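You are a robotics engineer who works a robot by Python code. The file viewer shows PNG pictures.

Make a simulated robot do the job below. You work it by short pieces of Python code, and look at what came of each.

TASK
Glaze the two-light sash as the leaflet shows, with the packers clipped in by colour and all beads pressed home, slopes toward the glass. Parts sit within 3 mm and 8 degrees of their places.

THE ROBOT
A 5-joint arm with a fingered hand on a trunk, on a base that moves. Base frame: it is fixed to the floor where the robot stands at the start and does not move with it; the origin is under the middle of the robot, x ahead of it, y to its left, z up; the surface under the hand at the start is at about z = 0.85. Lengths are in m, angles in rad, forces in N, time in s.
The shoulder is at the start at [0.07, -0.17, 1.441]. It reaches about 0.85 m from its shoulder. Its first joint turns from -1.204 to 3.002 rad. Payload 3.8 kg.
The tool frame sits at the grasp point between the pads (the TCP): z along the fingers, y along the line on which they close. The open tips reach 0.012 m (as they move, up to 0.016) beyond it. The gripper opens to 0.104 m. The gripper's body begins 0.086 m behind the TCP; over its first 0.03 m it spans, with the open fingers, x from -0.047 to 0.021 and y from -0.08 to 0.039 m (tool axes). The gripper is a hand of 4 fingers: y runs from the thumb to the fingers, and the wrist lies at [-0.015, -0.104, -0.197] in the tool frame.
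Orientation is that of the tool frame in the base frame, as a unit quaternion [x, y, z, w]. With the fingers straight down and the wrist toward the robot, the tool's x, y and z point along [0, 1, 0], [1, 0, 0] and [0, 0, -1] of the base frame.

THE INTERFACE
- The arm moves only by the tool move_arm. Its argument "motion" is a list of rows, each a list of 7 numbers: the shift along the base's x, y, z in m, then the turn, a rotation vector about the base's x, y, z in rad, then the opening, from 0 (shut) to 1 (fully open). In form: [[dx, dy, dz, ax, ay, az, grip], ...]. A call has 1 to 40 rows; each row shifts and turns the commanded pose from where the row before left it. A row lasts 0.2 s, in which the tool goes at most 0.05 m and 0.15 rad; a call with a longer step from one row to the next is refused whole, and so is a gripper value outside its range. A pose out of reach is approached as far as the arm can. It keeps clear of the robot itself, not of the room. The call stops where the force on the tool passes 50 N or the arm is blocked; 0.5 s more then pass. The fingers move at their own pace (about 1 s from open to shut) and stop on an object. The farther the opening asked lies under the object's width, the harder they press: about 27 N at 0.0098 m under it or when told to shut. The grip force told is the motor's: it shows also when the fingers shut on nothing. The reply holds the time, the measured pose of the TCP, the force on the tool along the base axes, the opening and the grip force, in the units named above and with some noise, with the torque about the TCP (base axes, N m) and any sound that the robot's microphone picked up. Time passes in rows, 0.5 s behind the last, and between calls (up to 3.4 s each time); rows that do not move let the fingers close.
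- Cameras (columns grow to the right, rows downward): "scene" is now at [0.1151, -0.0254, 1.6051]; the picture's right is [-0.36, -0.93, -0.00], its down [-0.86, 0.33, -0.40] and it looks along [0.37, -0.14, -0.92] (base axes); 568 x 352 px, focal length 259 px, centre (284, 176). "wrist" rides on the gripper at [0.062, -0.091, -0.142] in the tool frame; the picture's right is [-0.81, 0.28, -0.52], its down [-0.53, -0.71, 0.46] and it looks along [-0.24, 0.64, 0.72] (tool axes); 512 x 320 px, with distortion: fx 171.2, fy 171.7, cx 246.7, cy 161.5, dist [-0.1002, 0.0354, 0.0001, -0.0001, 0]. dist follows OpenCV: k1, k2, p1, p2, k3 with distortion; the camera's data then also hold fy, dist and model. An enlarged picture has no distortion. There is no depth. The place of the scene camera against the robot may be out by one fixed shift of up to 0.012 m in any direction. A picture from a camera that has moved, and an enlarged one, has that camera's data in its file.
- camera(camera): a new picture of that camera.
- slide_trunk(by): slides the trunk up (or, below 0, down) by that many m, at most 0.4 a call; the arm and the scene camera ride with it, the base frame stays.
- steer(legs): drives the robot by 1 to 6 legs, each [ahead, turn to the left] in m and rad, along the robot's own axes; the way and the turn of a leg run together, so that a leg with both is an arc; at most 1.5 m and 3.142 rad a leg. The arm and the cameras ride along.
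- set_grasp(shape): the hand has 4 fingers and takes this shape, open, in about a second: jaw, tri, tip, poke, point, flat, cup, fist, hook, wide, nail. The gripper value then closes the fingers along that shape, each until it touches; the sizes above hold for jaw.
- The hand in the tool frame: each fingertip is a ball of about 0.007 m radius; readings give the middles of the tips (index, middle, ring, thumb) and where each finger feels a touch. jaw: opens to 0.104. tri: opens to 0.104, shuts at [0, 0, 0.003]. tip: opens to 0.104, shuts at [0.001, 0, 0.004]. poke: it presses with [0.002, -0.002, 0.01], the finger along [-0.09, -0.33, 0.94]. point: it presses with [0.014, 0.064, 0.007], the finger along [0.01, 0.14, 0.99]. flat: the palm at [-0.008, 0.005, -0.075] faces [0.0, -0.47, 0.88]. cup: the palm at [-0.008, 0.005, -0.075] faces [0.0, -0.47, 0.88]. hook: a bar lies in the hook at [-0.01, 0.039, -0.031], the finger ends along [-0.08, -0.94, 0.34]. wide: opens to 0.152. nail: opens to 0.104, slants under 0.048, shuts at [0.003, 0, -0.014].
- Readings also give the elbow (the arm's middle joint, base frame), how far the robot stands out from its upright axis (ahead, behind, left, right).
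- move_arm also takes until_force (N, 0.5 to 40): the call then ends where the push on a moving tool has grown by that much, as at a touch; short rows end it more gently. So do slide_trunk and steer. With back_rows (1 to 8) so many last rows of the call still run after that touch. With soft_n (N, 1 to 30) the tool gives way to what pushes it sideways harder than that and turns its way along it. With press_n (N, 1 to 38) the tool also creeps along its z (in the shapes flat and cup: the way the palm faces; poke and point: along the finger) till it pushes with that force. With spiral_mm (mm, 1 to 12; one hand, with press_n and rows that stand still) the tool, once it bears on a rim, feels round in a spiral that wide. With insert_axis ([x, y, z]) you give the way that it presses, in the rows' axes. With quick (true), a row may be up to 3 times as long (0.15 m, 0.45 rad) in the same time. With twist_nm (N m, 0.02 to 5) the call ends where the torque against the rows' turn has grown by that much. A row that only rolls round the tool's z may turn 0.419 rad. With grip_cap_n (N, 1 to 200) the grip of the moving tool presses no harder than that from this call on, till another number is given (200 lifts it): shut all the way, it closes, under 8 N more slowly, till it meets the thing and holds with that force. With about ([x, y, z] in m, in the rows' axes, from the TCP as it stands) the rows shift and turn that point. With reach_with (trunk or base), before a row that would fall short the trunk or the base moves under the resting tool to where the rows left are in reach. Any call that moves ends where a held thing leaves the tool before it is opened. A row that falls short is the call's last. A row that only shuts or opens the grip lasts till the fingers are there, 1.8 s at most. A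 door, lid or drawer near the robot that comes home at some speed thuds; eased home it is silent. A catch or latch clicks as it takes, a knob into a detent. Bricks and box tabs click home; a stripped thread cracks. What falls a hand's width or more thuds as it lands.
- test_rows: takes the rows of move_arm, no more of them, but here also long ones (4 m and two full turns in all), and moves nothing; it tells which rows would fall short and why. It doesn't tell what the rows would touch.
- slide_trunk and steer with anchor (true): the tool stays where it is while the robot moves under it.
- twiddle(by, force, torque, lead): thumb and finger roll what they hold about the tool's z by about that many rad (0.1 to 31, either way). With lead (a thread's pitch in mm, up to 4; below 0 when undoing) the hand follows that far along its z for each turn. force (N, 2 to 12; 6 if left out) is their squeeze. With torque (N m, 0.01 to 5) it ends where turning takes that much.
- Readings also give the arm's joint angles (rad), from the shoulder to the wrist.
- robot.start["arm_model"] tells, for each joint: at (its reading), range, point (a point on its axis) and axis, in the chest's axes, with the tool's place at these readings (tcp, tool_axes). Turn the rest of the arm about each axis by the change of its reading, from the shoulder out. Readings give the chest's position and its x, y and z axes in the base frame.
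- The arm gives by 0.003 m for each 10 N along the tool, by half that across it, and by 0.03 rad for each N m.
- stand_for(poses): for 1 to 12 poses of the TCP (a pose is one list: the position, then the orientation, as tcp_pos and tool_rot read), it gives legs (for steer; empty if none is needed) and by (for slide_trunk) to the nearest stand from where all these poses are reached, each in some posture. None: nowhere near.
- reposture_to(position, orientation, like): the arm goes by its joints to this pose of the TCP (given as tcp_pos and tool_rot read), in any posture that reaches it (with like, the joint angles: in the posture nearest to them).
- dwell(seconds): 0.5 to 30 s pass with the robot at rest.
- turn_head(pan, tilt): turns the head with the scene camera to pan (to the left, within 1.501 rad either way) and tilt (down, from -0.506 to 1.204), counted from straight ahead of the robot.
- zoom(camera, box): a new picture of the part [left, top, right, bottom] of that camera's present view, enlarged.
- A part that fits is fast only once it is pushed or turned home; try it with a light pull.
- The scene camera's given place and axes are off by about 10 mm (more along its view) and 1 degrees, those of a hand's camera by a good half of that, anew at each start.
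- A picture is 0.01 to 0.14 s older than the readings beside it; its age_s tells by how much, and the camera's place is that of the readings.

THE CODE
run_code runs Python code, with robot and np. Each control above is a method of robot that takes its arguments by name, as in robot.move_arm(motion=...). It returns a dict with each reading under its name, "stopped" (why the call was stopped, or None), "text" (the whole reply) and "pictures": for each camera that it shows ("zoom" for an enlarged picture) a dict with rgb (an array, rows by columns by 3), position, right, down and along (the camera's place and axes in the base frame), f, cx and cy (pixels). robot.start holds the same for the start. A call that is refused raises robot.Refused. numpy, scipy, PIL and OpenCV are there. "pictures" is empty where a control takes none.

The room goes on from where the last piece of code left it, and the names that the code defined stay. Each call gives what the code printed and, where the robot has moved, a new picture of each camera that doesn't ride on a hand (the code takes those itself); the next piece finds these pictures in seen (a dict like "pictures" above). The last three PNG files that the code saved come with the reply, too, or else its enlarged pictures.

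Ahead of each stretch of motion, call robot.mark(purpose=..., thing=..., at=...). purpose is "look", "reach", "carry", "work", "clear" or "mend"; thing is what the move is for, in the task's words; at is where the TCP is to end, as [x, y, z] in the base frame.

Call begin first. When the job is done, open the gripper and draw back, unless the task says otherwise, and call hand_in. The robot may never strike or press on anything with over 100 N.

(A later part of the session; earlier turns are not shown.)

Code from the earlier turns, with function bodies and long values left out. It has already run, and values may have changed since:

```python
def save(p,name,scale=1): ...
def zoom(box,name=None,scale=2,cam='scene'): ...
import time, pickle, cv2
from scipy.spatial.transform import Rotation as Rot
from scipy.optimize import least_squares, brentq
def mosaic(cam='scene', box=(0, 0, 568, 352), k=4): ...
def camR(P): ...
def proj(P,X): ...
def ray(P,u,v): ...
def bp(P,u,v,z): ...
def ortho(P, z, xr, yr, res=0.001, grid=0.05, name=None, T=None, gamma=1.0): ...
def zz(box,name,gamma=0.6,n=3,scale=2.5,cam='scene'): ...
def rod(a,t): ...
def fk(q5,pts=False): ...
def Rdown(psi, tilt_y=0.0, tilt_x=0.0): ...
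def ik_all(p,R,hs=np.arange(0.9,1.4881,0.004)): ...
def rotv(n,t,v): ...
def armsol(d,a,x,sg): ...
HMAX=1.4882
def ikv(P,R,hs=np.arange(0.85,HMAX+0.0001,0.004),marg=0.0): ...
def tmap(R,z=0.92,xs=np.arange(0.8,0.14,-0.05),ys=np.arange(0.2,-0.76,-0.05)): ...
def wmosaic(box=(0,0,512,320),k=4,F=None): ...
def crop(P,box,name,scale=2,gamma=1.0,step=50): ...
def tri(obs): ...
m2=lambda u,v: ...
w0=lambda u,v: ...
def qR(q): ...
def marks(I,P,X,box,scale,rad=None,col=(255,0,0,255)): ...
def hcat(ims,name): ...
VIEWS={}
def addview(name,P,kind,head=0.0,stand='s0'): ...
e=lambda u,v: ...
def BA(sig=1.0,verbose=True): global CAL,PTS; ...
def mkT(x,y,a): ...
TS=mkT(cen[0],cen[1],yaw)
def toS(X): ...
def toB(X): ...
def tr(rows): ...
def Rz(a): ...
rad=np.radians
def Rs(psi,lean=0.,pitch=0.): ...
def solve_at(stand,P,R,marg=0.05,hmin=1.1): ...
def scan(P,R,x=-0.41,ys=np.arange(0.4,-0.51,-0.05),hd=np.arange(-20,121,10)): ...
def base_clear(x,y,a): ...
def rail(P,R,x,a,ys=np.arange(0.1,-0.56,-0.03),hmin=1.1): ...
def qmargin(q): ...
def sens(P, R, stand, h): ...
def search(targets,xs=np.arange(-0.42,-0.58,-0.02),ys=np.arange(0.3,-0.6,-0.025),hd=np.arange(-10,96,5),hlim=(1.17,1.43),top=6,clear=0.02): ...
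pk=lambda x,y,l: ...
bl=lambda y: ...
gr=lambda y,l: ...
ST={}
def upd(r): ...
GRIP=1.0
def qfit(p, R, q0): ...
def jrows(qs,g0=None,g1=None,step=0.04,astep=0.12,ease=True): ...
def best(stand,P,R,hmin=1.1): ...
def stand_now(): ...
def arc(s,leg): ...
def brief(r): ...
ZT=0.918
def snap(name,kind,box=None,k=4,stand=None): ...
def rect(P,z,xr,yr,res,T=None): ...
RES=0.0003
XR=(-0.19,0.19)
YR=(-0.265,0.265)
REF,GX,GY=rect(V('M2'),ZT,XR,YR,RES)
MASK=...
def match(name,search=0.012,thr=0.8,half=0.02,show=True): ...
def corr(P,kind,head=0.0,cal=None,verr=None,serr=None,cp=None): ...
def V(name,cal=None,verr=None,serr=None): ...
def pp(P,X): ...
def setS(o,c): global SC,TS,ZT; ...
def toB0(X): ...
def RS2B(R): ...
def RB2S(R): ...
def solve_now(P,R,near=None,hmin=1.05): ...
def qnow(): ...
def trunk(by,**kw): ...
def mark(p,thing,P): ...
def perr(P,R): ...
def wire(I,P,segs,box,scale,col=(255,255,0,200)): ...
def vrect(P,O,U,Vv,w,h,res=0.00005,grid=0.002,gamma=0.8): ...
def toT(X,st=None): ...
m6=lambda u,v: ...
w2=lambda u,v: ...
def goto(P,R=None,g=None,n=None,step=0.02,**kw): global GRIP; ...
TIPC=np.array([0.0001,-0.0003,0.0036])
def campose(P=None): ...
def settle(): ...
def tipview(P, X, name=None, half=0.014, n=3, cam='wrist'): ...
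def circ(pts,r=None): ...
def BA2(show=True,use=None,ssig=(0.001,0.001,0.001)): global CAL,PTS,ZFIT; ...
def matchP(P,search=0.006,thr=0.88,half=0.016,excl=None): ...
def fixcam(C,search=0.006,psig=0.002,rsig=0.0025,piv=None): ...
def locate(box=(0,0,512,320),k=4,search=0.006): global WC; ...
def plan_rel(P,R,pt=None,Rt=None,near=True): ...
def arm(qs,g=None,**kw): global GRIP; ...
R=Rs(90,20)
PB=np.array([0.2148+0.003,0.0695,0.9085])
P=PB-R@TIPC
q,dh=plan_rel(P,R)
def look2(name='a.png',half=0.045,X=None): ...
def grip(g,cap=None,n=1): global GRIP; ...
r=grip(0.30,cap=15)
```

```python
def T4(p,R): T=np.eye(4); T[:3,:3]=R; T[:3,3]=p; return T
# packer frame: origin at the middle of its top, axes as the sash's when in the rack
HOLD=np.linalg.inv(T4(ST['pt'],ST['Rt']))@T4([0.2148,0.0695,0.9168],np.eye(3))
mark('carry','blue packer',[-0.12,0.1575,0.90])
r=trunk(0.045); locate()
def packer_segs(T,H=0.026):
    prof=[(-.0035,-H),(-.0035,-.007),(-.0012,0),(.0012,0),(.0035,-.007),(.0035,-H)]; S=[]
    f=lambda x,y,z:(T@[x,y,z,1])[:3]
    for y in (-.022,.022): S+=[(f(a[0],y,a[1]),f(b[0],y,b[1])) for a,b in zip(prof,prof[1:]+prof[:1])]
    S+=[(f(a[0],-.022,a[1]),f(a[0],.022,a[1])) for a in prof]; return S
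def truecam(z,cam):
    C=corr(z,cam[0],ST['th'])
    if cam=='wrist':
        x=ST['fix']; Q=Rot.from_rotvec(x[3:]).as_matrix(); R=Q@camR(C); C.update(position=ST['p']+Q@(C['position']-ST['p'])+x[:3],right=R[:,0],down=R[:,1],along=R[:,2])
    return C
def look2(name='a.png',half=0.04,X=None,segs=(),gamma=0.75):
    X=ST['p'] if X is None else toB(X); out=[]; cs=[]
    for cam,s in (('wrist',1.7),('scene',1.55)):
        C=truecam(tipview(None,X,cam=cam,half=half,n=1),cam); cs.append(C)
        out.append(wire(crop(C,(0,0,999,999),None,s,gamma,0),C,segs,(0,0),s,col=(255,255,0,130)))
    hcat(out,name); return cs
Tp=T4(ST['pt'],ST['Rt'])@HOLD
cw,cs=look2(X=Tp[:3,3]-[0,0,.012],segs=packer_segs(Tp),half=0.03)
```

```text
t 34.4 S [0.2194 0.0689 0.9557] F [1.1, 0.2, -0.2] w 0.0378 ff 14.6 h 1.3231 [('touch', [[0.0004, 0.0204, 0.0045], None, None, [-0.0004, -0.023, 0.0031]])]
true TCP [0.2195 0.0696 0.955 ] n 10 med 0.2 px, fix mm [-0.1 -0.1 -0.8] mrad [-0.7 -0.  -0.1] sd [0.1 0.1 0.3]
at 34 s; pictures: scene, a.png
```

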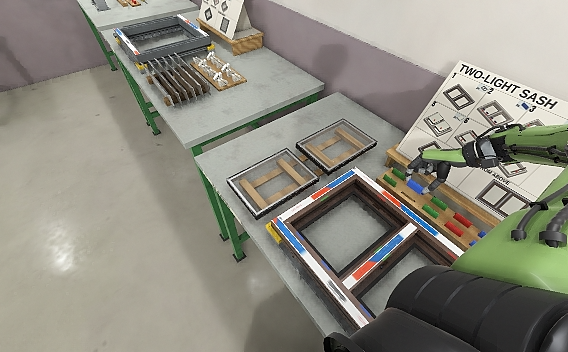

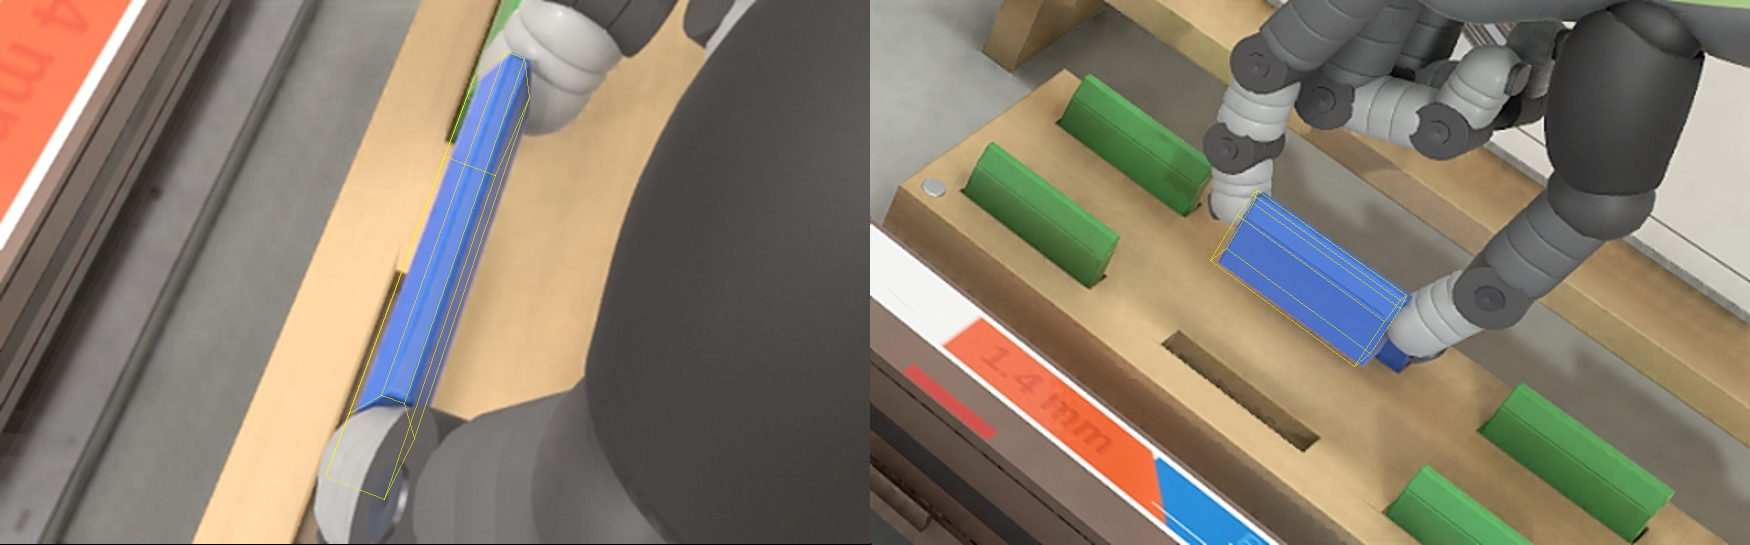

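```python
print(ST['fingertips'])
PH=0.025; ZF=0.878; XI=0.129*SC; YI=0.204*SC; YM=0.015
def pathz(qs,h=None):
    _,QQ=jrows([ST['q']]+list(qs),step=0.02,ease=False); h=ST['cp'][2] if h is None else h
    return np.array([toS(ST['cR']@fk(q)[0]+[ST['cp'][0],ST['cp'][1],h]) for q in QQ])
Tseat=T4([-XI+0.0045,0.1575*SC,ZF+PH],np.eye(3)); Tt=Tseat@np.linalg.inv(HOLD); P=Tt[:3,3]; R=Tt[:3,:3]
q,dh=plan_rel(P,R,near=False); print(q,dh); pz=pathz([q]); print(pz[:,2].min(),pz[-1])
r=arm([q]); locate(); print(ST['pt']-P,Rot.from_matrix(ST['Rt']@R.T).as_rotvec(),ST['fingertips'])
Tp=T4(ST['pt'],ST['Rt'])@HOLD
cw,cs=look2(X=Tp[:3,3]-[0,0,.03],segs=packer_segs(Tp,PH),half=0.05)
```

```text
[[0.0002, 0.0251, 0.0041], [-0.0081, -0.0022, -0.0584], [-0.0247, -0.0036, -0.0653], [-0.0001, -0.0279, 0.0029]]
[-0.8515  1.7803  2.2466 -0.3314  1.917 ] -0.06625912927685751
0.9253854596199842 [-0.1203  0.1574  0.9648]
t 37.0 S [-0.1208  0.1579  0.9669] F [0.6, 1.2, 0.2] w 0.0376 ff 15.1 h 1.3227 [('touch', [[-0.0002, 0.0212, 0.0037], None, None, [-0.001, -0.0228, 0.0027]]), ("joints allow a turn about the tool's z of", [0.0, -0.175])]
true TCP [-0.1198  0.1589  0.9664] n 2 med 0.9 px, fix mm [-0.2  0.5 -0.8] mrad [-0.1 -0.  -0.2] sd [0.5 0.7 1.6]
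[0.0001 0.0013 0.0686] [0.0011 0.002  0.0003] [[0.0002, 0.0251, 0.0041], [-0.0081, -0.0022, -0.0584], [-0.0247, -0.0036, -0.0653], [-0.0008, -0.0271, 0.0029]]
at 37 s; pictures: scene, a.png
```

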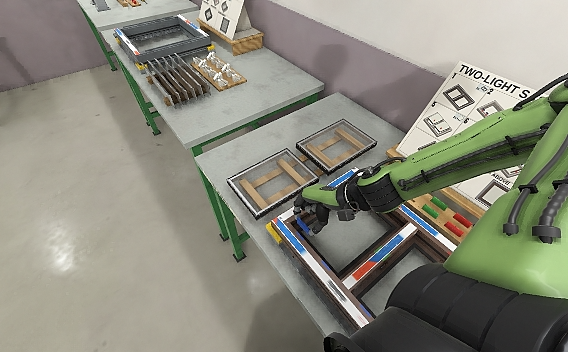

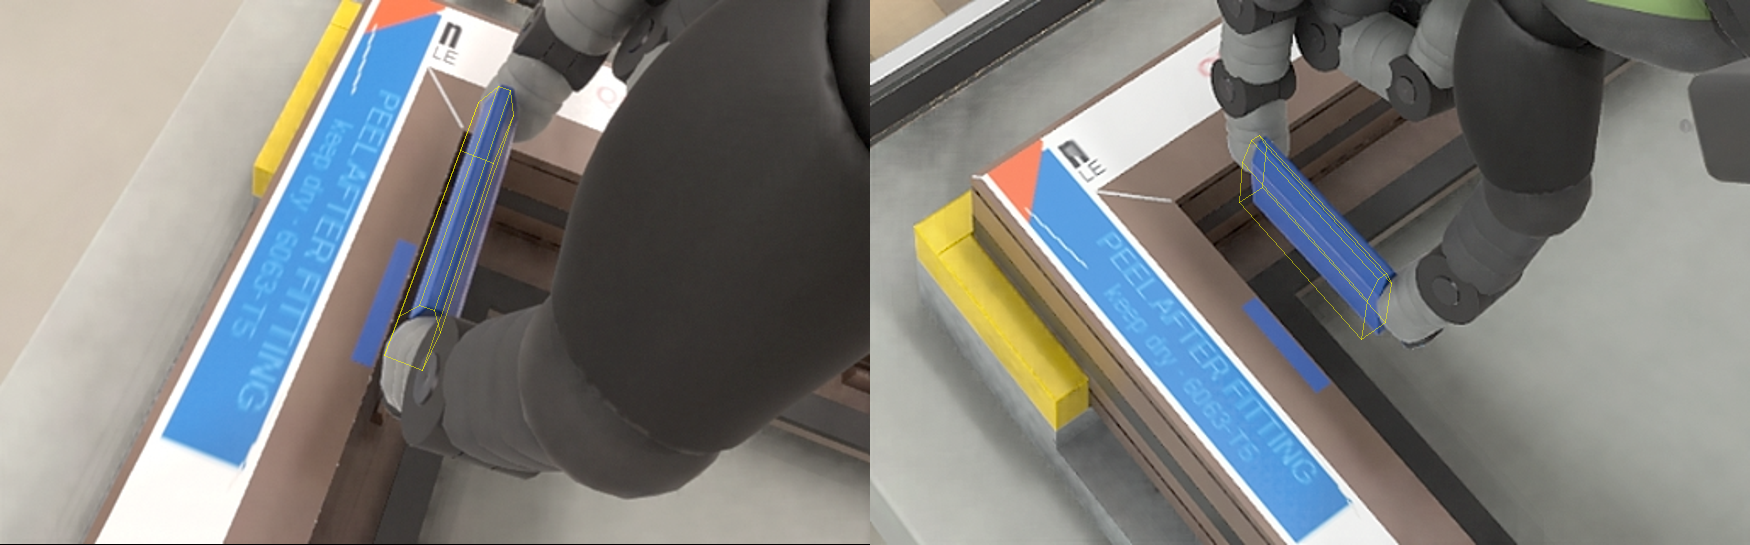

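```python
print(np.c_[pz[:,0],pz[:,1],pz[:,2]-0.020][:14])
def rot_about(T,axis_pt,axis,ang):
    Q=rod(np.array(axis,float),ang); M=np.eye(4); M[:3,:3]=Q; M[:3,3]=np.array(axis_pt)-Q@np.array(axis_pt); return T@M
ims=[]
Tq=rot_about(Tp,[0.003,0,-0.008],[0,1,0],rad(-15))
cw,cs=look2(X=Tp[:3,3]-[0,0,.012],segs=packer_segs(Tq,PH),half=0.03)
```

```text
[[ 0.2191  0.0692  0.9356]
 [ 0.2057  0.0826  0.9295]
 [ 0.1913  0.0952  0.9239]
 [ 0.1761  0.1071  0.9191]
 [ 0.1601  0.1181  0.9149]
 [ 0.1433  0.1283  0.9115]
 [ 0.1259  0.1375  0.9088]
 [ 0.1079  0.1457  0.9069]
 [ 0.0894  0.1529  0.9058]
 [ 0.0705  0.159   0.9054]
 [ 0.0512  0.1641  0.9058]
 [ 0.0318  0.168   0.907 ]
 [ 0.0122  0.1707  0.909 ]
 [-0.0075  0.1723  0.9118]]
at 37 s; pictures: a.png
```

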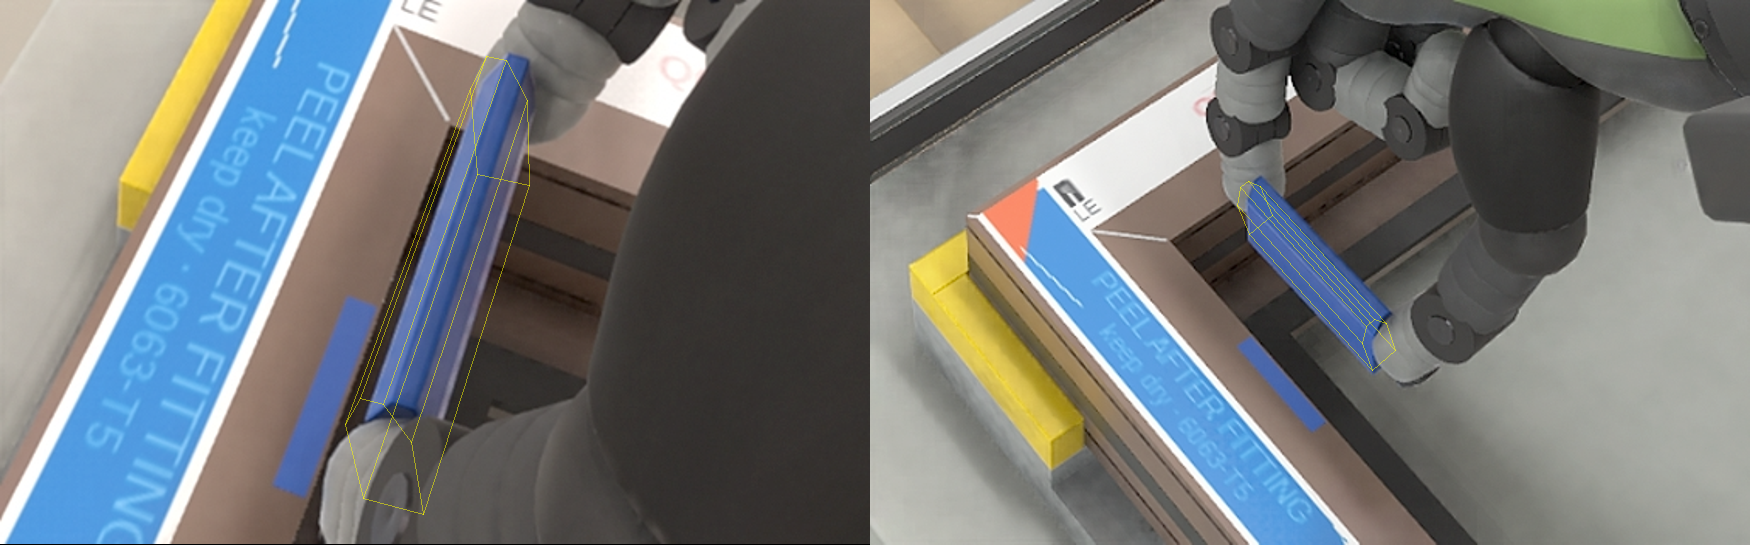

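```python
from scipy.ndimage import map_coordinates, gaussian_filter
from scipy.optimize import minimize
PROF=np.array([(-.0035,-0.025),(-.0035,-.007),(-.00115,0),(.00115,0),(.0035,-.007),(.0035,-0.025)])
def colmask(im,col):
    r,g,b=[im[...,i].astype(float) for i in range(3)]; s=r+g+b+30
    v={'blue':(b-np.maximum(r,g*0.9))/s,'green':(g-np.maximum(r,b))/s,'red':(r-np.maximum(g,b))/s}[col]
    lo,hi={'blue':(0.02,0.12),'green':(0.02,0.10),'red':(0.15,0.28)}[col]
    return np.clip((v-lo)/(hi-lo),0,1)
def fit_packer(H0,col,name='a.png',tilts=np.arange(-16,17,2),X=None):
    settle(); z=tipview(None,ST['p']+ST['R']@(H0@[0,0,-.008,1])[:3],cam='wrist',half=0.028,n=3); C=corr(z,'w'); p,R=campose(z)
    TT=T4(p,R); im=z['rgb']; M=gaussian_filter(colmask(im,col),0.8); G=gaussian_filter(im.sum(-1)/3,0.8)
    ys=np.linspace(-0.012,0.016,15)*np.sign(H0[1,1])
    def pose(x): return H0@T4([x[0],0,x[3]],np.eye(3))@T4([0,0,-.008],Rot.from_rotvec([0,x[1],x[2]]).as_matrix())@T4([0,0,.008],np.eye(3))
    def score(x):
        T=TT@pose(x); X=np.stack(np.broadcast_arrays(PROF[:,0,None],ys[None],PROF[:,1,None]),-1)@T[:3,:3].T+T[:3,3]
        uv=pp(C,X)-0.5; d=uv[2,-1]-uv[2,0]; n=np.array([d[1],-d[0]])/np.linalg.norm(d); o=(uv-uv[2,0])@n
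        oo=[np.polyval(np.polyfit((uv[k]-uv[2,0])@d/(d@d),o[k],1),0.5) for k in range(6)]
        lo,hi=np.argmin(oo),np.argmax(oo); f=lambda I,u:map_coordinates(I,[u[:,1],u[:,0]],order=1,mode='nearest')
        s=0
        for w in (1.0,2.5):
            s+=np.mean(f(M,uv[lo]+w*n)-f(M,uv[lo]-w*n))+np.mean(f(M,uv[hi]-w*n)-f(M,uv[hi]+w*n))
        for k in (2,3): s+=0.6*np.tanh(abs(np.mean(f(G,uv[k]+1.5*n)-f(G,uv[k]-1.5*n)))/12)
        return s-0.05*(x[3]/0.001)**2
    cand=sorted(((score([dx,rad(t),rad(yw),0]),dx,rad(t),rad(yw),0) for dx in np.arange(-0.003,0.0031,0.0003) for t in tilts for yw in (-2,-1,0,1,2)),reverse=True)[:6]
    sc=np.array([1e-3,0.05,0.02,1e-3]); rs=[minimize(lambda u:-score(u*sc),np.array(c[1:])/sc,method='Nelder-Mead',options=dict(initial_simplex=np.array(c[1:])/sc+np.r_[np.zeros((1,4)),0.3*np.eye(4)],xatol=0.01,fatol=1e-3)) for c in cand]
    b=min(rs,key=lambda r:r.fun); x=b.x*sc; Hn=pose(x)
    tc=ST.get('touch')
    if tc and tc[0] and tc[3]: Hn[1,3]=(tc[0][1]+tc[3][1])/2
    print('fit %.2f dx %.1f mm tilt %.1f yaw %.1f dz %.1f'%(-b.fun,x[0]*1e3,np.degrees(x[1]),np.degrees(x[2]),x[3]*1e3),'| others',[(round(-r.fun,2),round(np.degrees(r.x[1]*sc[1]),1)) for r in rs])
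    TSi=np.linalg.inv(TS); I=wire(crop(C,(100,0,400,320),None,2,0.7,0),C,packer_segs(TSi@TT@Hn,PH),(100,0),2,col=(255,255,0,110))
    if name: hcat([I,crop(C,(100,0,400,320),None,2,0.7,0)],name)
    return Hn
H1=fit_packer(HOLD,'blue'); print(HOLD,'\n',H1)
```

```text
fit 3.88 dx 1.0 mm tilt -4.6 yaw 1.0 dz -0.3 | others [(np.float64(3.73), np.float64(-2.2)), (np.float64(3.88), np.float64(-4.6)), (np.float64(3.73), np.float64(-2.2)), (np.float64(3.88), np.float64(-4.6)), (np.float64(3.56), np.float64(-3.7)), (np.float64(3.73), np.float64(-2.2))]
[[-0.9419  0.0007  0.336   0.0058]
 [ 0.0008  1.      0.0001 -0.0005]
 [-0.336   0.0004 -0.9419 -0.0034]
 [ 0.      0.      0.      1.    ]] 
 [[-0.912   0.0161  0.4099  0.0053]
 [ 0.0174  0.9998 -0.0006 -0.0008]
 [-0.4099  0.0066 -0.9121 -0.0032]
 [ 0.      0.      0.      1.    ]]
at 37 s; pictures: a.png
```

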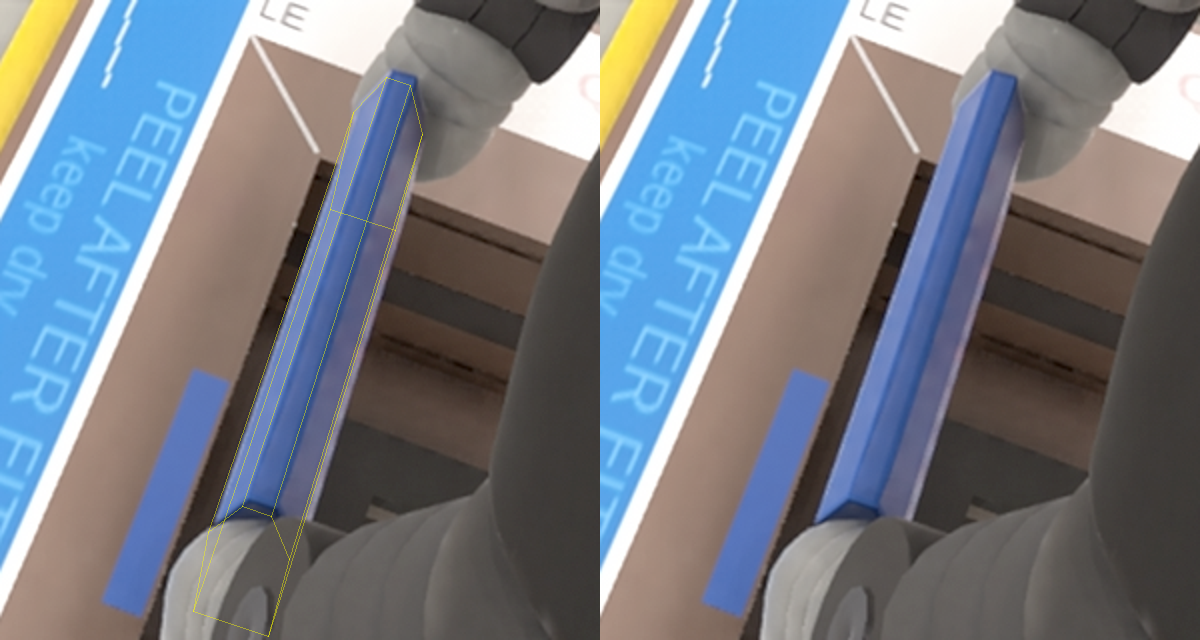

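```python
RF=cv2.GaussianBlur(REF,(0,0),1.2).astype(np.float32); HS=int(0.0075/RES); PATCH=[]
gx=np.stack([cv2.Sobel(RF[...,k],cv2.CV_32F,1,0,ksize=3)/8 for k in range(3)],-1); gy=np.stack([cv2.Sobel(RF[...,k],cv2.CV_32F,0,1,ksize=3)/8 for k in range(3)],-1)
MK=cv2.erode(MASK,np.ones((3,3),np.uint8))
cands=[(x,y) for x in (-.156,-.146,-.136,.136,.146,.156) for y in np.arange(-.23,.231,.01)]+[(x,y) for y in (-.231,-.221,-.211,-.008,0,.008,.211,.221,.231) for x in np.arange(-.125,.126,.01)]
for x,y in cands:
    i=int(round((XR[1]-x)/RES)); j=int(round((YR[1]-y)/RES)); sl=(slice(i-HS,i+HS),slice(j-HS,j+HS)); m=MK[sl][...,None]
    if x<-.13 and y<-.195: continue
    a,b=gy[sl]*m,gx[sl]*m; S=np.array([[np.sum(a*a),np.sum(a*b)],[np.sum(a*b),np.sum(b*b)]]); w,U=np.linalg.eigh(S)
    if w[1]<3e4 or m.mean()<0.45: continue
    PATCH.append((i,j,sl,np.dstack([MK[sl].astype(np.float32)]*3),U,w))
print(len(PATCH))
def matchD(P,search=0.004,thr=0.9):
    im,_,_=rect(P,ZT,XR,YR,RES); sr=int(search/RES); out=[]
    imp=cv2.copyMakeBorder(cv2.GaussianBlur(im,(0,0),1.2),sr+HS,sr+HS,sr+HS,sr+HS,cv2.BORDER_CONSTANT).astype(np.float32)
    A,B=np.meshgrid(np.arange(-sr,sr+1),np.arange(-sr,sr+1),indexing='ij')
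    for i,j,sl,m,U,w in PATCH:
        win=imp[i:i+2*HS+2*sr,j:j+2*HS+2*sr]
        if (win.sum(-1)==0).mean()>0.01: continue
        c=np.nan_to_num(cv2.matchTemplate(win,RF[sl],cv2.TM_CCOEFF_NORMED,mask=m),nan=-1,posinf=-1,neginf=-1); c[c>1.001]=-1
        two=w[0]>0.12*w[1]
        cc=c if two else c-0.002*(A*U[0,0]+B*U[1,0])**2
        a,b=np.unravel_index(np.argmax(cc),c.shape)
        if c[a,b]<thr or a in (0,2*sr) or b in (0,2*sr): continue
        f=lambda u:np.clip(0.5*(u[0]-u[2])/min(u[0]-2*u[1]+u[2],-1e-9),-.6,.6); da,db=f(cc[a-1:a+2,b]),f(cc[a,b-1:b+2])
        x0,y0=XR[1]-i*RES,YR[1]-j*RES; dx,dy=-(a+da-sr)*RES,-(b+db-sr)*RES
        X=toB([x0*SC,y0*SC,ZT]); uv=pp(P,toB([x0+dx,y0+dy,ZT])); d=X-P['position']; dist=np.linalg.norm(d); sig=(0.00015+0.0008*dist)/max(abs(d[2])/dist,0.25)*(1 if c[a,b]>0.96 else 2)
        Wt=np.array([U[:,1],U[:,0]*(0.7 if two else 0)])/sig
        out.append((c[a,b],np.array([x0*SC,y0*SC]),uv,Wt))
    return out
def fixcam(C,search=0.005,psig=0.0015,rsig=0.002,piv=None):
    piv=np.array(C['position']) if piv is None else piv
    def app(x):
        Q=Rot.from_rotvec(x[3:]).as_matrix(); D=dict(C); R=Q@camR(C)
        D.update(position=piv+Q@(C['position']-piv)+x[:3],right=R[:,0],down=R[:,1],along=R[:,2]); return D
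    x=np.zeros(6)
    for it in range(2):
        m=matchD(app(x),search=search if it==0 else 0.002)
        if len(m)<6: return C,np.zeros(6),'NO FIX (%d)'%len(m)
        X=np.array([k[1] for k in m]); uv=np.array([k[2] for k in m]); Wt=np.array([k[3] for k in m])
        def res(x):
            D=app(x); d=np.c_[(uv[:,0]-D['cx'])/D['f'],(uv[:,1]-D['cy'])/D['f'],np.ones(len(uv))]@np.array([D['right'],D['down'],D['along']])
            Y=toS(D['position']+d*((ZT-D['position'][2])/d[:,2])[:,None])[:,:2]
            return np.r_[np.einsum('nij,nj->ni',Wt,Y-X).ravel()*0.6,x[:3]/psig,x[3:]/rsig]
        s=least_squares(res,x,loss='soft_l1' if it==0 else 'cauchy',x_scale=0.001); x=s.x
    sd=np.sqrt(np.diag(np.linalg.inv(s.jac.T@s.jac)))
    return app(x),x,'n %d med %.2f, fix mm %s mrad %s sd %s'%(len(m),np.median(np.abs(s.fun[:-6:2])),np.round(TS[:3,:3].T@x[:3]*1000,1),np.round(TS[:3,:3].T@x[3:]*1000,1),np.round(sd[:3]*1000,1))
t=time.time(); locate(search=0.005); print(time.time()-t)
for v in ('W3','W1','W0'):
    print(v,fixcam(corr(VIEWS[v]['P'],'w'),piv=VIEWS[v]['st']['p'])[2])
ims=[vrect(WC,[-0.124,0.16,ZT],[1,0,0],[0,1,0],0.07,0.12,res=0.00015,grid=0.005)]
hcat(ims,'a.png')
```

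```text
455
true TCP [-0.1197  0.1582  0.9669] n 23 med 0.06, fix mm [-0.1 -0.3 -0.4] mrad [-0.1 -0.  -0.2] sd [0.2 1.  1.3]
40.881200313568115
W3 n 160 med 0.05, fix mm [0.3 1.1 0.1] mrad [ 0.3 -1.1 -0.7] sd [0.2 0.2 0.4]
W1 n 86 med 0.05, fix mm [ 0.8 -0.9 -0.5] mrad [-0.1 -0.6  0.3] sd [0.3 0.3 0.3]
W0 n 112 med 0.05, fix mm [-0.1  0.1  0.6] mrad [ 0.6  0.3 -0.3] sd [0.6 0.2 0.7]
at 37 s; pictures: a.png
```

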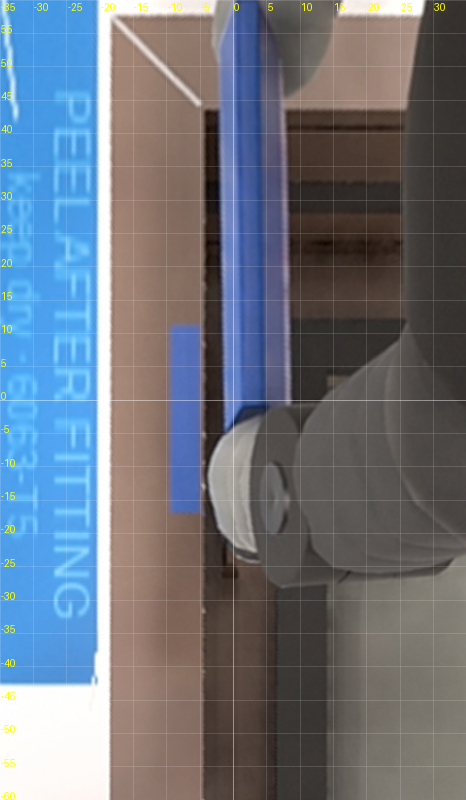

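```python
def fit_packer(H0,col,name='a.png',tilts=np.arange(-16,17,2)):
    settle(); z=tipview(None,ST['p']+ST['R']@(H0@[0,0,-.008,1])[:3],cam='wrist',half=0.028,n=3); C=corr(z,'w'); p,R=campose(z)
    TT=T4(p,R); im=z['rgb']; M=gaussian_filter(colmask(im,col),0.8); G=gaussian_filter(im,(0.8,0.8,0))
    ys=np.linspace(-0.012,0.016,15)*np.sign(H0[1,1])
    def pose(x): return H0@T4([x[0],0,x[3]],np.eye(3))@T4([0,0,-.008],Rot.from_rotvec([0,x[1],x[2]]).as_matrix())@T4([0,0,.008],np.eye(3))
    f=lambda I,u:map_coordinates(I,[u[:,1],u[:,0]],order=1,mode='nearest'); f3=lambda u:np.stack([f(G[...,k],u) for k in range(3)],-1)
    def score(x):
        T=TT@pose(x); X=np.stack(np.broadcast_arrays(PROF[:,0,None],ys[None],PROF[:,1,None]),-1)@T[:3,:3].T+T[:3,3]
        uv=pp(C,X)-0.5; d=uv[2,-1]-uv[2,0]; n=np.array([d[1],-d[0]])/np.linalg.norm(d); o=(uv-uv[2,0])@n
        oo=[np.polyval(np.polyfit((uv[k]-uv[2,0])@d/(d@d),o[k],1),0.5) for k in range(6)]
        lo,hi=np.argmin(oo),np.argmax(oo); s=0
        for k,sg in ((lo,1),(hi,-1)):
            s+=0.5*np.mean(f(M,uv[k]+sg*6*n)-f(M,uv[k]-sg*2*n))+1.5*np.tanh(np.mean(np.linalg.norm(f3(uv[k]+1.2*n)-f3(uv[k]-1.2*n),axis=1))/90)
        for k in (2,3): s+=0.8*np.tanh(np.linalg.norm(np.mean(f3(uv[k]+1.5*n)-f3(uv[k]-1.5*n),0))/25)
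        return s-0.05*(x[3]/0.001)**2
    cand=sorted(((score([dx,rad(t),rad(yw),0]),dx,rad(t),rad(yw),0) for dx in np.arange(-0.003,0.0031,0.0003) for t in tilts for yw in (-2,-1,0,1,2)),reverse=True)[:6]
    sc=np.array([1e-3,0.05,0.02,1e-3]); rs=[minimize(lambda u:-score(u*sc),np.array(c[1:])/sc,method='Nelder-Mead',options=dict(initial_simplex=np.array(c[1:])/sc+np.r_[np.zeros((1,4)),0.3*np.eye(4)],xatol=0.01,fatol=1e-3)) for c in cand]
    b=min(rs,key=lambda r:r.fun); x=b.x*sc; Hn=pose(x)
    tc=ST.get('touch')
    if tc and tc[0] and tc[3]: Hn[1,3]=(tc[0][1]+tc[3][1])/2
    print('fit %.2f dx %.1f mm tilt %.1f yaw %.1f dz %.1f'%(-b.fun,x[0]*1e3,np.degrees(x[1]),np.degrees(x[2]),x[3]*1e3),'| others',' '.join('%.2f/%.1f'%(-r.fun,np.degrees(r.x[1]*sc[1])) for r in rs))
    TSi=np.linalg.inv(TS); I=wire(crop(C,(100,0,400,320),None,1.6,0.7,0),C,packer_segs(TSi@TT@Hn,PH),(100,0),1.6,col=(255,255,0,110))
    if name: hcat([I,crop(C,(100,0,400,320),None,1.6,0.7,0)],name)
    return Hn
H1=fit_packer(HOLD,'blue')
def seatT(x,y,yaw,tilt=0.,off=0.):
    # packer's local +x points into the light after yaw; tilt leans its top that way
    return T4([x,y,ZF],Rz(rad(yaw)))@T4([off,0,0],rod(np.array([0,1.,0]),rad(tilt)))@T4([0,0,PH],np.eye(3))
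Tseat=seatT(-XI+0.0045,0.1575*SC,0,3.,0.0003); Tt=Tseat@np.linalg.inv(H1); P=Tt[:3,3]; R=Tt[:3,:3]
q,dh=plan_rel(P,R); pz=pathz([q]); print(q,dh,pz[:,2].min(),pz[-1],P)
```

```text
fit 4.80 dx 1.2 mm tilt -6.1 yaw 1.0 dz 0.1 | others 4.80/-6.1 4.80/-6.1 4.80/-6.1 4.20/-3.2 4.20/-3.2 4.80/-6.1
[-0.8361  1.6973  2.1503 -0.1238  1.9531] -0.0678875541253876 0.9641855176232669 [-0.1211  0.158   0.9642] [-0.1195  0.1579  0.8972]
at 37 s; pictures: a.png
```

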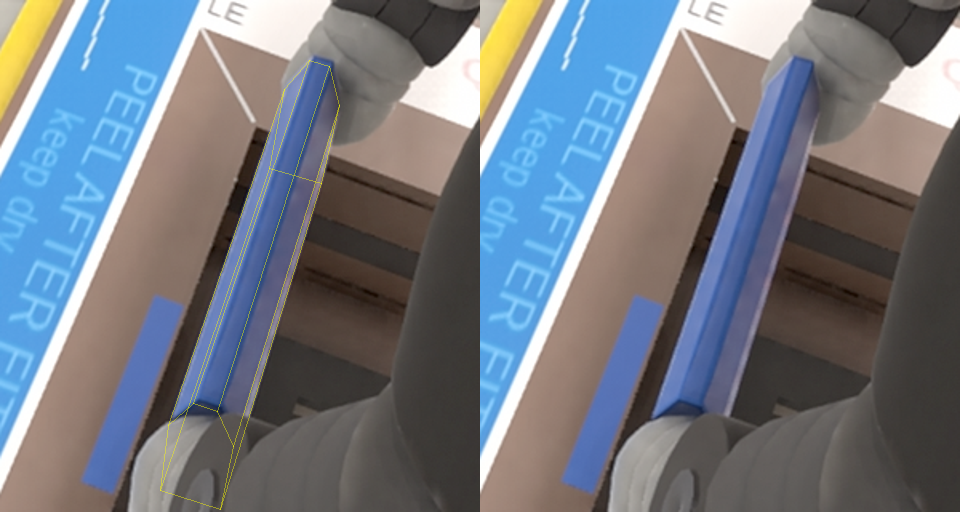

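```python
ZS=tipview(None,ST['p']+ST['R']@[0,0,-0.02],cam='scene',half=0.055); C=corr(ZS,'s',ST['th'])
O=toS(ST['p']+ST['R']@[0.004,0.0,-0.02]); Rr=RB2S(ST['R'])
vrect(C,O,-Rr[:,1],-Rr[:,2],0.14,0.09,res=0.00013,grid=0.005).save('a.png')
```

```text
at 37 s; pictures: a.png
```

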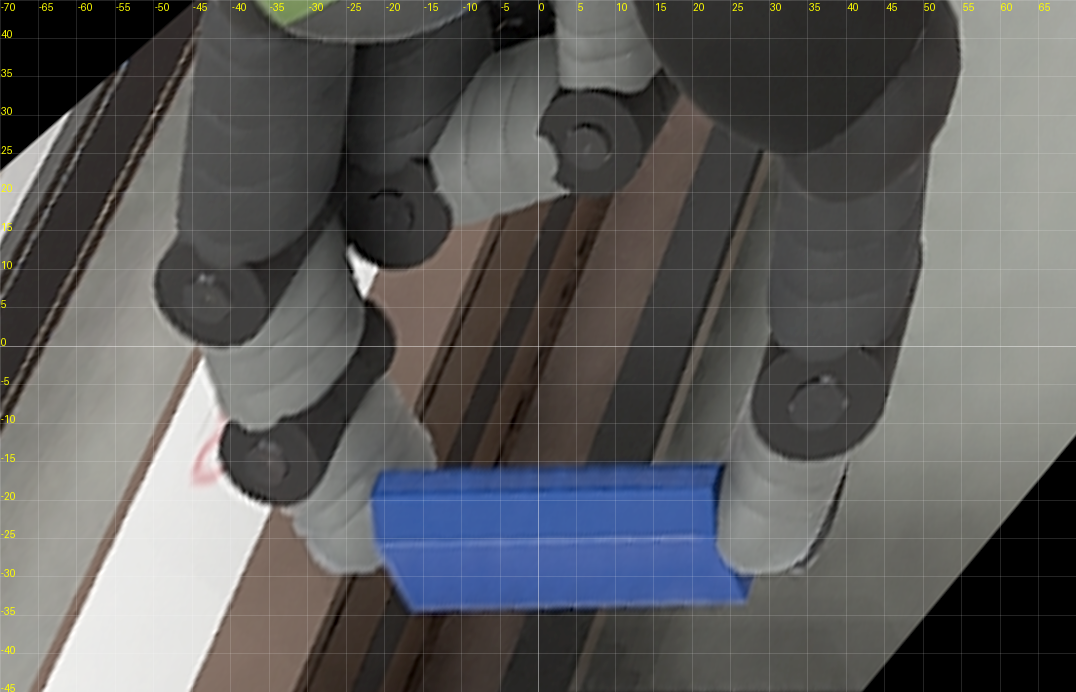

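```python
WB=(64,0,330,320)
def report(H,Tseat):
    Tp=T4(ST['pt'],ST['Rt'])@H; D=np.linalg.inv(Tseat)@Tp; foot=(Tp@[0,0,-PH,1])[:3]-(Tseat@[0,0,-PH,1])[:3]
    print('  foot err mm',np.round(foot*1000,1),'rot deg',np.round(np.degrees(Rot.from_matrix(D[:3,:3]).as_rotvec()),1)); return Tp
r=arm([q]); r=trunk(dh+0.045); locate(WB,search=0.005); Tp=report(H1,Tseat)
look2(X=Tp[:3,3]-[0,0,.02],segs=packer_segs(Tp,PH)+packer_segs(Tseat,PH),half=0.04);
```

```text
t 37.8 S [-0.1202  0.157   0.9648] F [-0.5, -0.1, -0.3] w 0.0376 ff 15.0 h 1.3231 [('touch', [[0.0001, 0.0206, 0.0035], None, None, [-0.0002, -0.0226, 0.0028]]), ("joints allow a turn about the tool's z of", [0.349, 0.0])]
t 38.8 S [-0.1212  0.1572  0.943 ] F [0.0, -0.2, -0.6] w 0.0376 ff 15.1 h 1.3020 [('touch', [[-0.0002, 0.0216, 0.0047], None, None, [-0.0001, -0.0229, 0.0029]])]
true TCP [-0.1203  0.1585  0.942 ] n 21 med 0.09, fix mm [0.  0.3 0.3] mrad [-0.1  0.  -0.7] sd [0.2 1.  1.2]
  foot err mm [-0.7  0.5 44.8] rot deg [-0.3 -0.2 -0.3]
at 39 s; pictures: scene, a.png
```

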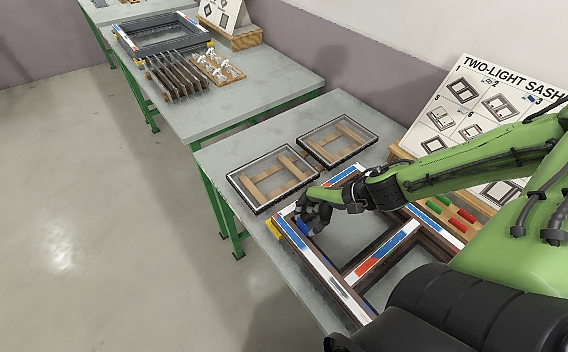

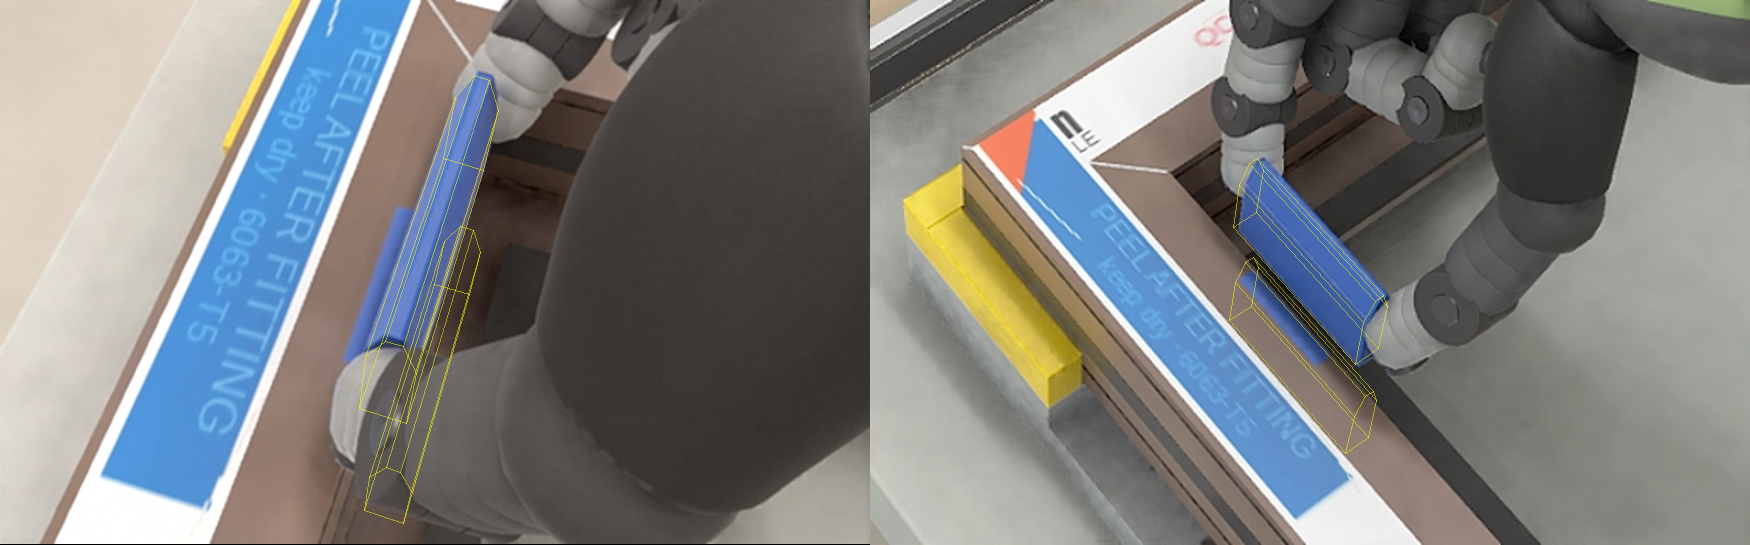

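```python
q,dh=plan_rel(P+[0.0002,-0.0003,0],R); print(q-ST['q'],dh)
r=arm([q]); r=trunk(dh+0.011,until_force=3); locate(WB); H2=fit_packer(H1,'blue',name=None,tilts=np.arange(-8,9,2)); Tp=report(H2,Tseat)
look2(X=Tp[:3,3]-[0,0,.01],segs=packer_segs(Tp,PH),half=0.04);
```

```text
[-0.0001 -0.0129 -0.0077  0.013  -0.015 ] -0.04342166787302859
t 39.4 S [-0.1194  0.1563  0.943 ] F [0.0, -0.1, -0.3] w 0.0376 ff 15.3 h 1.3020 [('touch', [[-0.0002, 0.0214, 0.0044], None, None, [-0.0003, -0.0234, 0.0032]]), ("joints allow a turn about the tool's z of", [0.349, 0.0])]
t 42.1 S [-0.1194  0.1566  0.9101] F [0.1, -0.6, -1.0] w 0.0376 ff 15.2 h 1.2683 [('touch', [[0.0001, 0.0209, 0.0052], None, None, [0.0005, -0.0226, 0.0025]])]
true TCP [-0.1188  0.1577  0.9081] n 27 med 0.05, fix mm [ 0.5 -0.4 -0.3] mrad [ 0.  -0.   0.2] sd [0.2 1.  1. ]
fit 4.38 dx -0.1 mm tilt 0.3 yaw -0.6 dz 0.2 | others 4.38/0.3 4.38/0.3 4.38/0.3 4.38/0.3 4.38/0.3 4.38/0.3
  foot err mm [ 0.4 -0.2 11.2] rot deg [-0.1  0.5 -0.5]
at 42 s; pictures: scene, a.png
```

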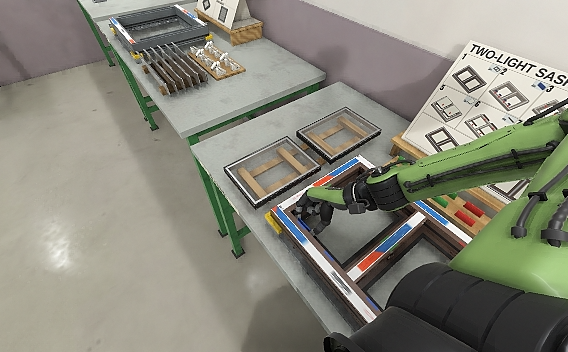

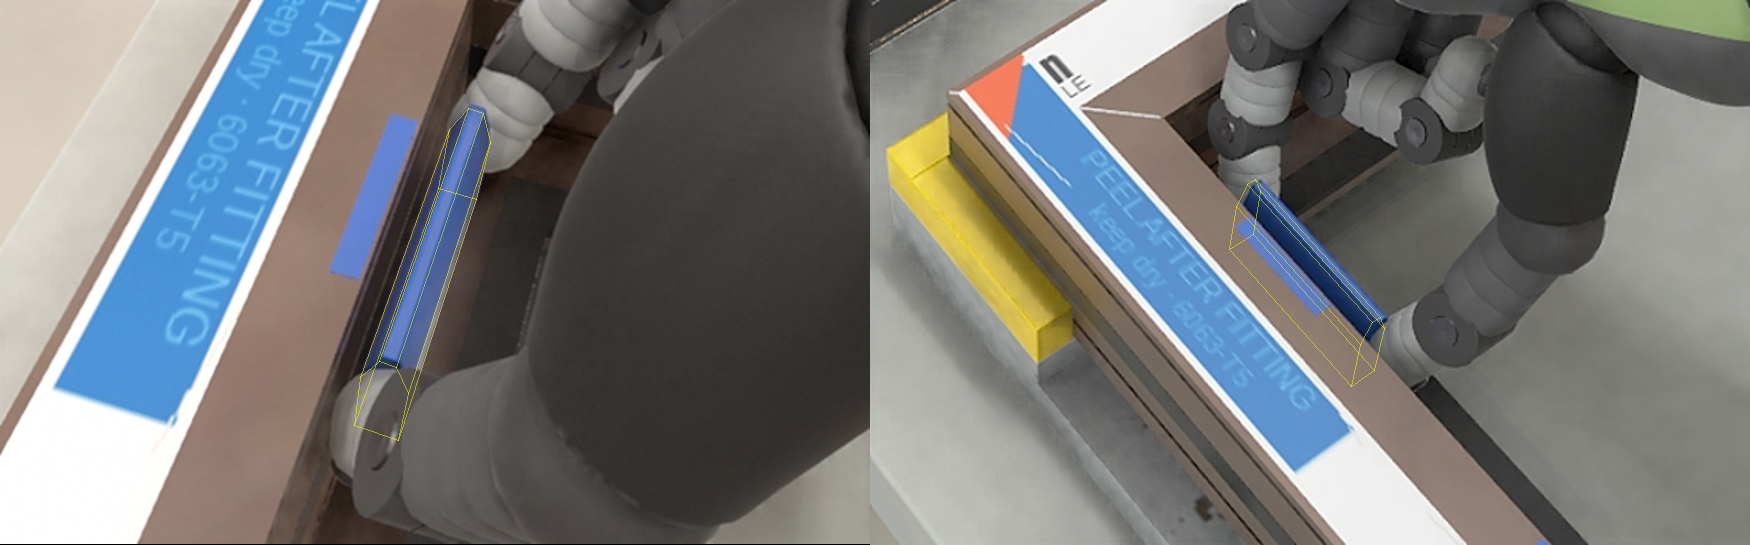

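```python
mark('work','blue packer',P)
r=trunk(-0.014,until_force=6); print(r['text'][:300]); locate(WB); H2=fit_packer(H2,'blue',name=None,tilts=np.arange(-12,13,2)); Tp=report(H2,Tseat)
look2(X=Tp[:3,3]-[0,0,.01],segs=packer_segs(Tp,PH),half=0.04);
```

```text
t 43.5 S [-0.1214  0.1573  0.9012] F [0.3, -0.2, 3.6] w 0.0394 ff 14.9 h 1.2623 [('stopped', 'the force on the tool changed by as much as was asked; the commanded pose is now the measured one'), ('touch', [[-0.0001, 0.0197, 0.0032], None, None, [-0.0004, -0.0242, 0.003]])]
time_s: 43.5
tcp_pos: [0.2919, 0.0442, 0.9012]
tool_rot: [0.11, 0.962, 0.026, -0.25]
contact_force: [0.3, -0.2, 3.6]
torque: [0.02, 0.0, 0.0]
gripper_width: 0.0394
finger_force: 14.9
shape: tip
fingertips: [[-0.0006, 0.0242, 0.0036], [-0.0081, -0.0022, -0.0584], [-0.0247, -0.0036, -0.0653], [-0.0003
true TCP [-0.1193  0.1574  0.9006] n 26 med 0.06, fix mm [-0.3 -0.3 -0.3] mrad [-0.1 -0.   0. ] sd [0.2 1.  0.9]
fit 4.16 dx -0.3 mm tilt -0.2 yaw 0.4 dz -0.1 | others 4.16/-0.2 4.16/-0.2 4.16/-0.2 4.16/-0.2 4.16/-0.2 4.16/-0.2
  foot err mm [-0.4 -1.9  3.6] rot deg [ 0.   0.4 -0.1]
at 43 s; pictures: scene, a.png
```

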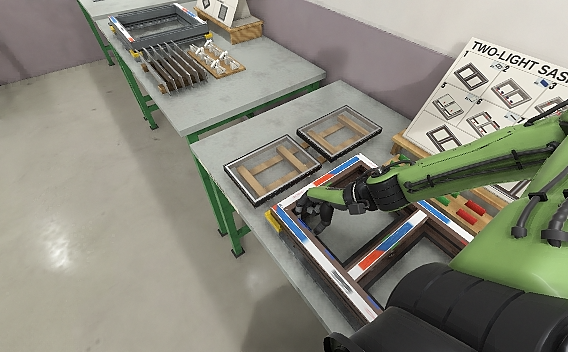

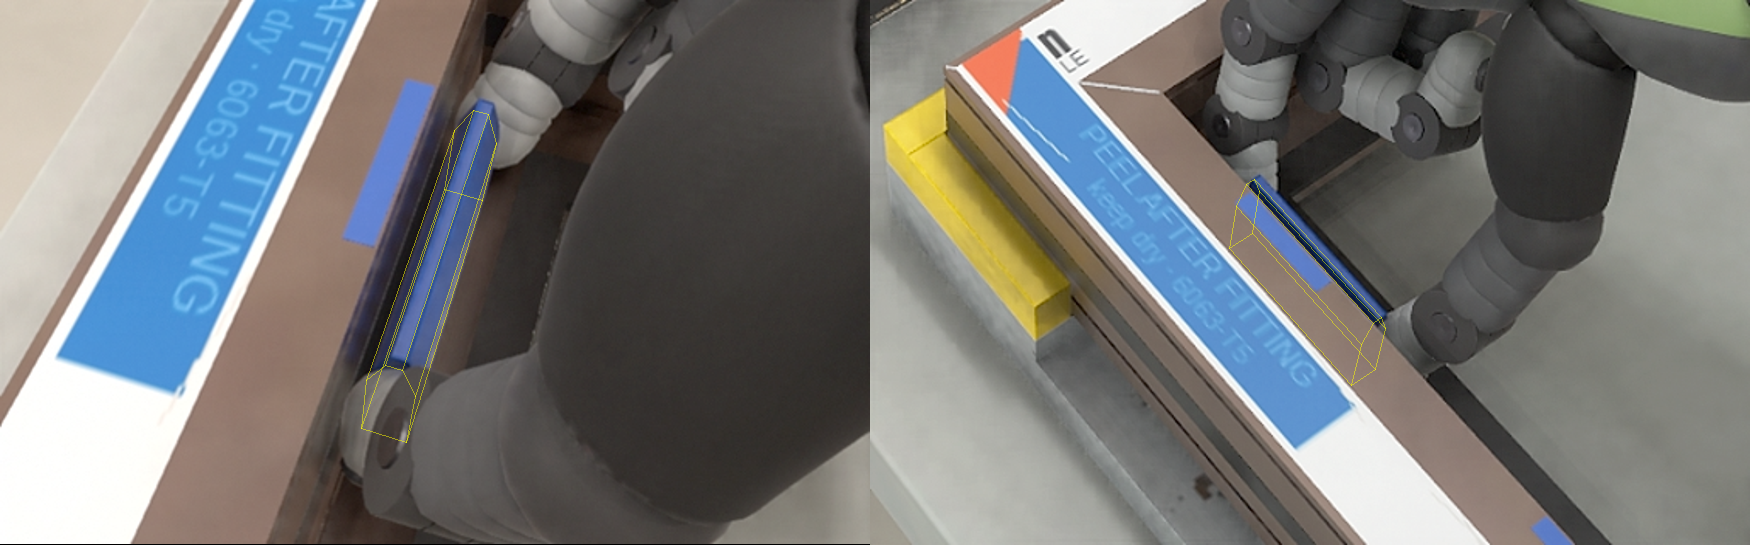

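```python
r=trunk(-0.008,until_force=12); locate(WB); print(ST['fingertips'],ST['torque']); H3=fit_packer(H2,'blue',name='b.png',tilts=np.arange(-16,17,2)); Tp=report(H3,Tseat)
look2(X=Tp[:3,3]-[0,0,.01],segs=packer_segs(Tseat,PH),half=0.04);
```

```text
t 44.5 S [-0.1198  0.156   0.8949] F [1.6, -2.2, 4.4] w 0.0387 ff 14.7 h 1.2538 [('touch', [[0.0005, 0.0206, 0.0035], None, None, [0.0013, -0.0233, 0.0033]]), ('heard', 'snap')]
true TCP [-0.1193  0.1572  0.8942] n 27 med 0.05, fix mm [ 0.6  0.1 -0.5] mrad [-0.1  0.  -0.1] sd [0.2 1.  0.9]
[[0.0006, 0.0224, 0.0028], [-0.0081, -0.0022, -0.0584], [-0.0247, -0.0036, -0.0653], [0.0, -0.0287, 0.0022]] [-0.04, 0.03, 0.0]
fit 3.70 dx -0.2 mm tilt -0.8 yaw 0.3 dz -0.2 | others 3.70/-0.8 3.70/-0.8 3.70/-0.8 3.70/-0.8 3.70/-0.8 3.70/-0.8
  foot err mm [-0.2 -1.3 -3. ] rot deg [-0.2 -0.4  0.2]
at 44 s; pictures: scene, b.png, a.png
```

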